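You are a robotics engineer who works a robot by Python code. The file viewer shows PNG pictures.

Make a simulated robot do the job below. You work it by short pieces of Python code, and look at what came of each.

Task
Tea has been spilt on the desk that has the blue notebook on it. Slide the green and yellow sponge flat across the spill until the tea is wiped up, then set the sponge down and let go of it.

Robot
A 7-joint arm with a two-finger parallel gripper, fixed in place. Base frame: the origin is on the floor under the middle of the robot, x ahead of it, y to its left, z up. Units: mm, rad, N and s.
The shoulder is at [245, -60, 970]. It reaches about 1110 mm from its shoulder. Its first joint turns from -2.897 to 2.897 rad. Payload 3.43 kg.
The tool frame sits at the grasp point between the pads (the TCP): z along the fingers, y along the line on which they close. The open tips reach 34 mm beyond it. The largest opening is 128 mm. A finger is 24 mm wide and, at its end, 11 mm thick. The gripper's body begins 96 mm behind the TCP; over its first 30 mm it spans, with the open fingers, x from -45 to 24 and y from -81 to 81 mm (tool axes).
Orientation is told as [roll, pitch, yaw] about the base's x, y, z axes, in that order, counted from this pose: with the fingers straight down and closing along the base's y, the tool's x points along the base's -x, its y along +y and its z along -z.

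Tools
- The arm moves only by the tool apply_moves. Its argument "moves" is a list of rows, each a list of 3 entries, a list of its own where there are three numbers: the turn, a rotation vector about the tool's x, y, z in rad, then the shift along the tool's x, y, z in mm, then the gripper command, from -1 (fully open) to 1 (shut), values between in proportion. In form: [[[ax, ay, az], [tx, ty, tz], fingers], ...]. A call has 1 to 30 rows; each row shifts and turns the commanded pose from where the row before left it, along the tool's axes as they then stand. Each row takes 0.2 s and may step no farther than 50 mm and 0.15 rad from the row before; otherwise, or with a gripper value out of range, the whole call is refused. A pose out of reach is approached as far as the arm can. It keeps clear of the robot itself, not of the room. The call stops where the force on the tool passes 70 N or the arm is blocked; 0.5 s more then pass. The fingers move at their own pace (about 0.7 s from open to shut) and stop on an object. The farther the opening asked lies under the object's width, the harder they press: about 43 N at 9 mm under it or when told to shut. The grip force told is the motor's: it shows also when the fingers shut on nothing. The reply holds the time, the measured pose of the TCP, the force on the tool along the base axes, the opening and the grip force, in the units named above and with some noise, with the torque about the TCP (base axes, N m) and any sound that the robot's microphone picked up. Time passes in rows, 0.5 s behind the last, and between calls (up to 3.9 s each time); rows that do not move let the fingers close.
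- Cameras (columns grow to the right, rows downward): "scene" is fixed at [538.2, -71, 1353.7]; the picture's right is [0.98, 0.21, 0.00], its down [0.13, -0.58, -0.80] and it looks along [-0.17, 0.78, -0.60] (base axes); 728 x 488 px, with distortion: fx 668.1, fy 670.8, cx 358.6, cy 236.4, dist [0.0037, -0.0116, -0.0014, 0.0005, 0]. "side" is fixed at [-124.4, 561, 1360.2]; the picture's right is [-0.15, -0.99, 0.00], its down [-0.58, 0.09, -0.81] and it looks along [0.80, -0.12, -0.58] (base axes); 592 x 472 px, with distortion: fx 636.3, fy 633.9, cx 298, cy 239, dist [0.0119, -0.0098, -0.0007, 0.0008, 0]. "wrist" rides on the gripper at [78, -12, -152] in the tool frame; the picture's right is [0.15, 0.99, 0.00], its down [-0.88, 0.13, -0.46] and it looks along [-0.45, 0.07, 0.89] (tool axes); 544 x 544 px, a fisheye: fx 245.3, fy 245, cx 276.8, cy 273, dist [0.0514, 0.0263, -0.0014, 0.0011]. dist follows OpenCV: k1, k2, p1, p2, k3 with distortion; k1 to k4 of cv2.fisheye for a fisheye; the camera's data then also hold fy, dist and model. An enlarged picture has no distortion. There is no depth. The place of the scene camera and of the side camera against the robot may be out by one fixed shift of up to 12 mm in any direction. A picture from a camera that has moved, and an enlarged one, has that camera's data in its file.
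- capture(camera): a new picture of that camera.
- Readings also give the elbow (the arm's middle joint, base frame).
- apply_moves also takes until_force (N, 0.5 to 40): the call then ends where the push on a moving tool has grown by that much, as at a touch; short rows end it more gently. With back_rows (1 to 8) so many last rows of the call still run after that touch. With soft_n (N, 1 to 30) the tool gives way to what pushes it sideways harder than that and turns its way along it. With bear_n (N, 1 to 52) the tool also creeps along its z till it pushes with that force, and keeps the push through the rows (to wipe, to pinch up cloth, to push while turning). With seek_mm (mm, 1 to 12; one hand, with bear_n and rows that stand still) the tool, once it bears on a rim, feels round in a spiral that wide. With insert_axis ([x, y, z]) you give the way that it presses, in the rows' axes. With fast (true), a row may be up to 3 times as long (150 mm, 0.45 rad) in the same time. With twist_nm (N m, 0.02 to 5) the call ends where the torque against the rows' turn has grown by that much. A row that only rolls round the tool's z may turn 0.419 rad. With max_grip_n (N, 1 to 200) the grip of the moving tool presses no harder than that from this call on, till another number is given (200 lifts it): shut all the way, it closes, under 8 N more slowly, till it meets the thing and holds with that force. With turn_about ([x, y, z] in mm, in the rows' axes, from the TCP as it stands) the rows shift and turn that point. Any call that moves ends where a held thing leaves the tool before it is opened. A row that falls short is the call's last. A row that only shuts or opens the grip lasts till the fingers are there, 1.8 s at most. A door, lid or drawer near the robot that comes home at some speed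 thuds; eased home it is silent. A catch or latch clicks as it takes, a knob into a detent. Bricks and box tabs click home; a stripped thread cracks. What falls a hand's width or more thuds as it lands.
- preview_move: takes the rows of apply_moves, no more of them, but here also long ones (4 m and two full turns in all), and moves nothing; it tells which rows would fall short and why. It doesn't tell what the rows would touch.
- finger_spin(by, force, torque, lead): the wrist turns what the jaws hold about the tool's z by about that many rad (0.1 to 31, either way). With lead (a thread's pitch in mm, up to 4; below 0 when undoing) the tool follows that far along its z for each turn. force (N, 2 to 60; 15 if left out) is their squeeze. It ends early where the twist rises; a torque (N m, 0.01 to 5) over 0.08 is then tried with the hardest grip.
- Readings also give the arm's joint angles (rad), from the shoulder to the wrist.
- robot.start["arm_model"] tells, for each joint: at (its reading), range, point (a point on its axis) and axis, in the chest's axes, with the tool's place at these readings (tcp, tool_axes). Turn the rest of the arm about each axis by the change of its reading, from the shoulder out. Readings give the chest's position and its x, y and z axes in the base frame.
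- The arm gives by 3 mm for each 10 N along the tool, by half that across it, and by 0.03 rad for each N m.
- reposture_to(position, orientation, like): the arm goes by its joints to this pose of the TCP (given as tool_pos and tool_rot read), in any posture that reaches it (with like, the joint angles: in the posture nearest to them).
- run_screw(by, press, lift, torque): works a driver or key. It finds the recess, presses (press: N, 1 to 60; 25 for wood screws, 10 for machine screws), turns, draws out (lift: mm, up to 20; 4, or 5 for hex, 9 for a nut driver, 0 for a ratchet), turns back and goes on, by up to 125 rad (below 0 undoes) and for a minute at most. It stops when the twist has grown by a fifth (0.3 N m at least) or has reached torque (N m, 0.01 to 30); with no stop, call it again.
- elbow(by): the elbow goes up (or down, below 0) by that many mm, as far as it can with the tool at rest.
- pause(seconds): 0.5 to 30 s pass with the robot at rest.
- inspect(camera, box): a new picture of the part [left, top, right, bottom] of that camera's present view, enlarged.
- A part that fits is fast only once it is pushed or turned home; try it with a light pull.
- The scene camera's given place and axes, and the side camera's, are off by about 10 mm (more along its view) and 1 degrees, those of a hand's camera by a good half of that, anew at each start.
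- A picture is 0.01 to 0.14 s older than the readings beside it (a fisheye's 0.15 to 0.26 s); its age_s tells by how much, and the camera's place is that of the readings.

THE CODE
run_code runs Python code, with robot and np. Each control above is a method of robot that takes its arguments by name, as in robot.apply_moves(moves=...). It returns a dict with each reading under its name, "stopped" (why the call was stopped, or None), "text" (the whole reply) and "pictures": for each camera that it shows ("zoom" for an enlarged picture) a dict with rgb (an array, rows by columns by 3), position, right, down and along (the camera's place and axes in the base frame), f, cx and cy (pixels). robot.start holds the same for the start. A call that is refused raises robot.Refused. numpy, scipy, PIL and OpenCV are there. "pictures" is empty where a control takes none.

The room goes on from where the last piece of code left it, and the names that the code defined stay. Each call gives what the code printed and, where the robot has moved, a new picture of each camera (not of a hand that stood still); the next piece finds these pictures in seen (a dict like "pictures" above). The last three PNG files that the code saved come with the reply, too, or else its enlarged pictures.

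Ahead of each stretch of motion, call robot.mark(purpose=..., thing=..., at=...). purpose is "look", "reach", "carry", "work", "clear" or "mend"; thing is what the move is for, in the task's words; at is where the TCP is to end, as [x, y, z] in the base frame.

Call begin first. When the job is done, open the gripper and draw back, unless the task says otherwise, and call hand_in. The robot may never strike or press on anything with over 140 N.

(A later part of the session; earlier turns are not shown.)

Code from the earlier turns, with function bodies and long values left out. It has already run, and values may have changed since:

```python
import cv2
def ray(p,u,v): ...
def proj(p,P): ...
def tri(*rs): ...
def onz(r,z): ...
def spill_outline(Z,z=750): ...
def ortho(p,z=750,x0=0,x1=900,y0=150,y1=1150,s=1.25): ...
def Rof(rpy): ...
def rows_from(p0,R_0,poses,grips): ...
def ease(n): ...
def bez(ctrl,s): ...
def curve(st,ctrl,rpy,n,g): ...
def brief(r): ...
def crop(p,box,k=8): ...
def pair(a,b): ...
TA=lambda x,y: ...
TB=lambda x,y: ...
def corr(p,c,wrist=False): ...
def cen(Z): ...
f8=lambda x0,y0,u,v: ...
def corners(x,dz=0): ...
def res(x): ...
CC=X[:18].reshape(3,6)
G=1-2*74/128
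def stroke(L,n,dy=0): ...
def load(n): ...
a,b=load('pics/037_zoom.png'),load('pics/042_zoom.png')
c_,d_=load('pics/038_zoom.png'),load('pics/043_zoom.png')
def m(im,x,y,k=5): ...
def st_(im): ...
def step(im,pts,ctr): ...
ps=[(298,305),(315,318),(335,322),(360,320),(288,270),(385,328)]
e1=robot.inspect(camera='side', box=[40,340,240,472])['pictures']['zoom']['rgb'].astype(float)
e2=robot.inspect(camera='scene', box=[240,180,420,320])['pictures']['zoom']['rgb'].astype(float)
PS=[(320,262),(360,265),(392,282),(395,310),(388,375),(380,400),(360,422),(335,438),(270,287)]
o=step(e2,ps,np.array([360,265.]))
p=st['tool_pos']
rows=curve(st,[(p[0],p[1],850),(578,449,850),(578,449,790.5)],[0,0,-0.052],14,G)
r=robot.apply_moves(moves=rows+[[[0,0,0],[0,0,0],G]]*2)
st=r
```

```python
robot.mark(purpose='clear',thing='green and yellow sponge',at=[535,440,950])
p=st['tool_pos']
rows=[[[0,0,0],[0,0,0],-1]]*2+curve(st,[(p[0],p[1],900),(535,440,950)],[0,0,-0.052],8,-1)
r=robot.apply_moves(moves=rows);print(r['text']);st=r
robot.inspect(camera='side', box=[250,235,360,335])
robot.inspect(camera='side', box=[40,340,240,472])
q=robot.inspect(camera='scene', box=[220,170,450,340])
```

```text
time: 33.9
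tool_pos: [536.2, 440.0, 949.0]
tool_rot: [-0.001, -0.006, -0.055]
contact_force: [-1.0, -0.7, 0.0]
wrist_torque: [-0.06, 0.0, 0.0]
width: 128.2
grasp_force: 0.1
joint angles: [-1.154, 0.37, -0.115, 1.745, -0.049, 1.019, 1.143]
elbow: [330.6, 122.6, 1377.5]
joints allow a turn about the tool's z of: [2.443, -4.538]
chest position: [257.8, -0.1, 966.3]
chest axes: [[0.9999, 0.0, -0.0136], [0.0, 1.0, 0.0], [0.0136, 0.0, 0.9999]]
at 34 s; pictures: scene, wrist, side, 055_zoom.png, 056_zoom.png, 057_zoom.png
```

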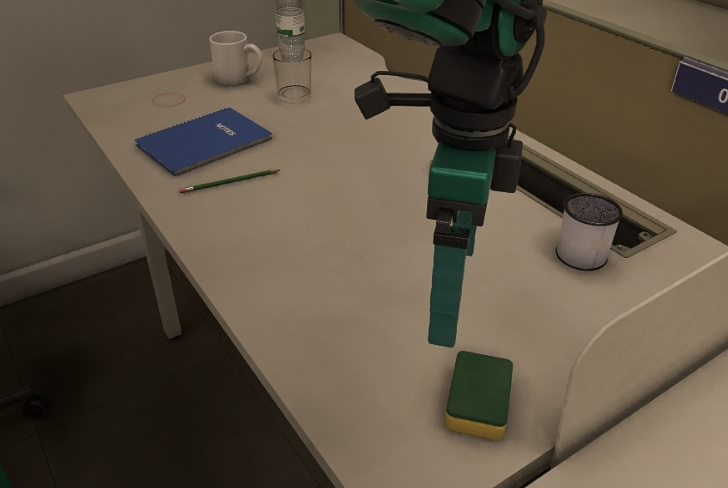

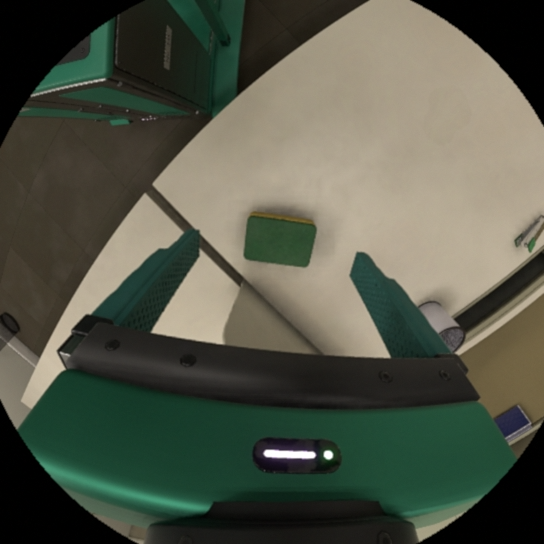

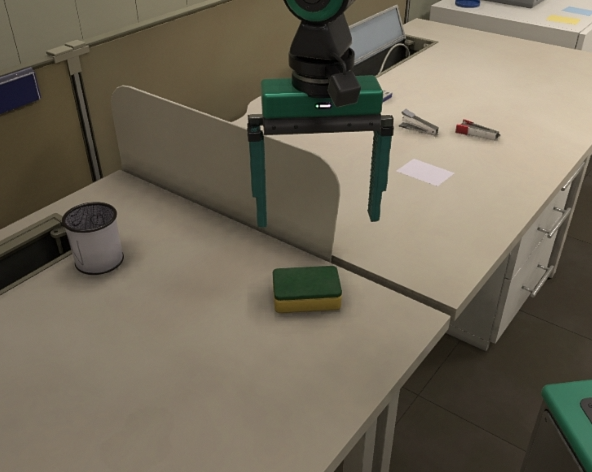

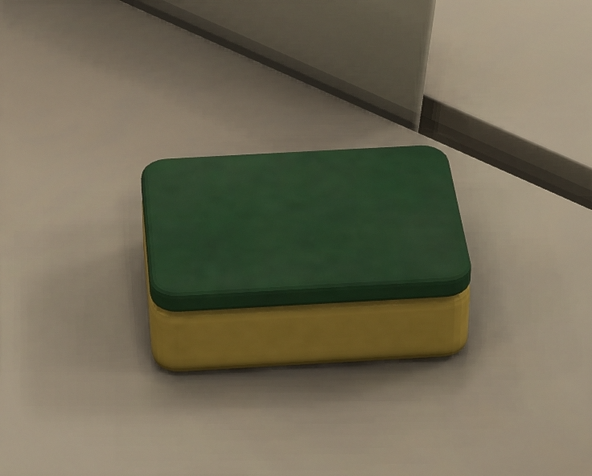

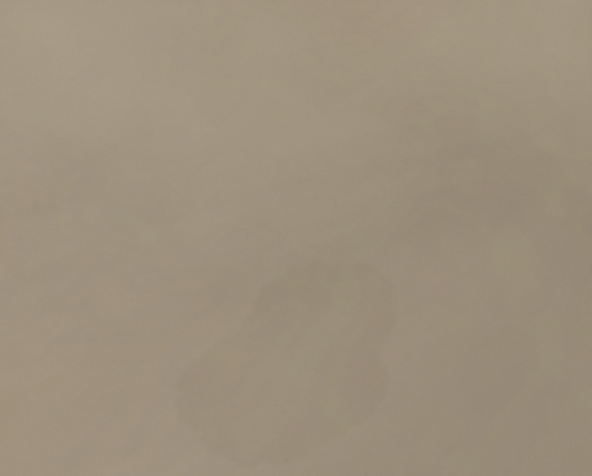

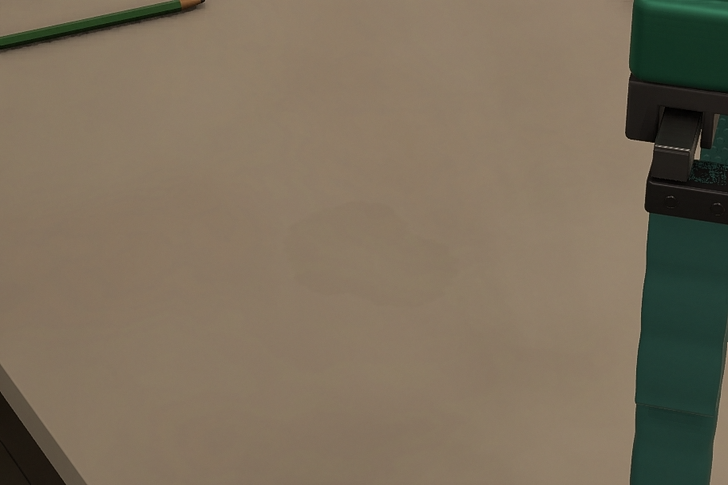

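```python
q=robot.inspect(camera='scene', box=[120,60,230,135])
print(onz(ray(corr(seen['scene'],CC[0]),168,99),751))
```

```text
[-113.784 1128.861  751.   ]
at 34 s; pictures: 059_zoom.png
```

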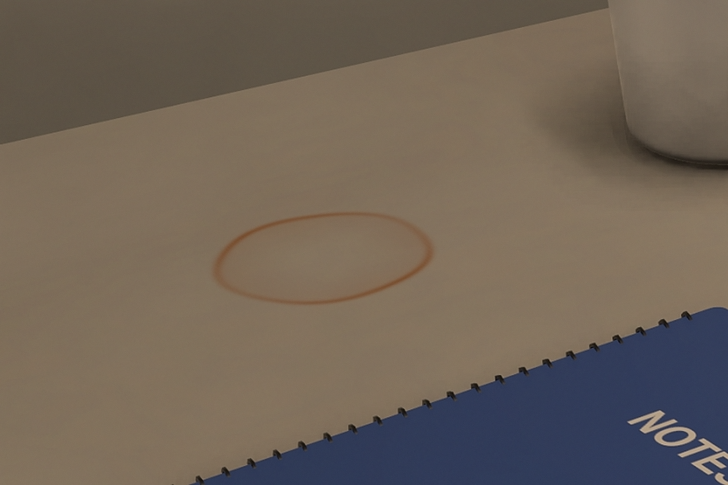

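Request:
hand_in()

```text
Handed in.
```

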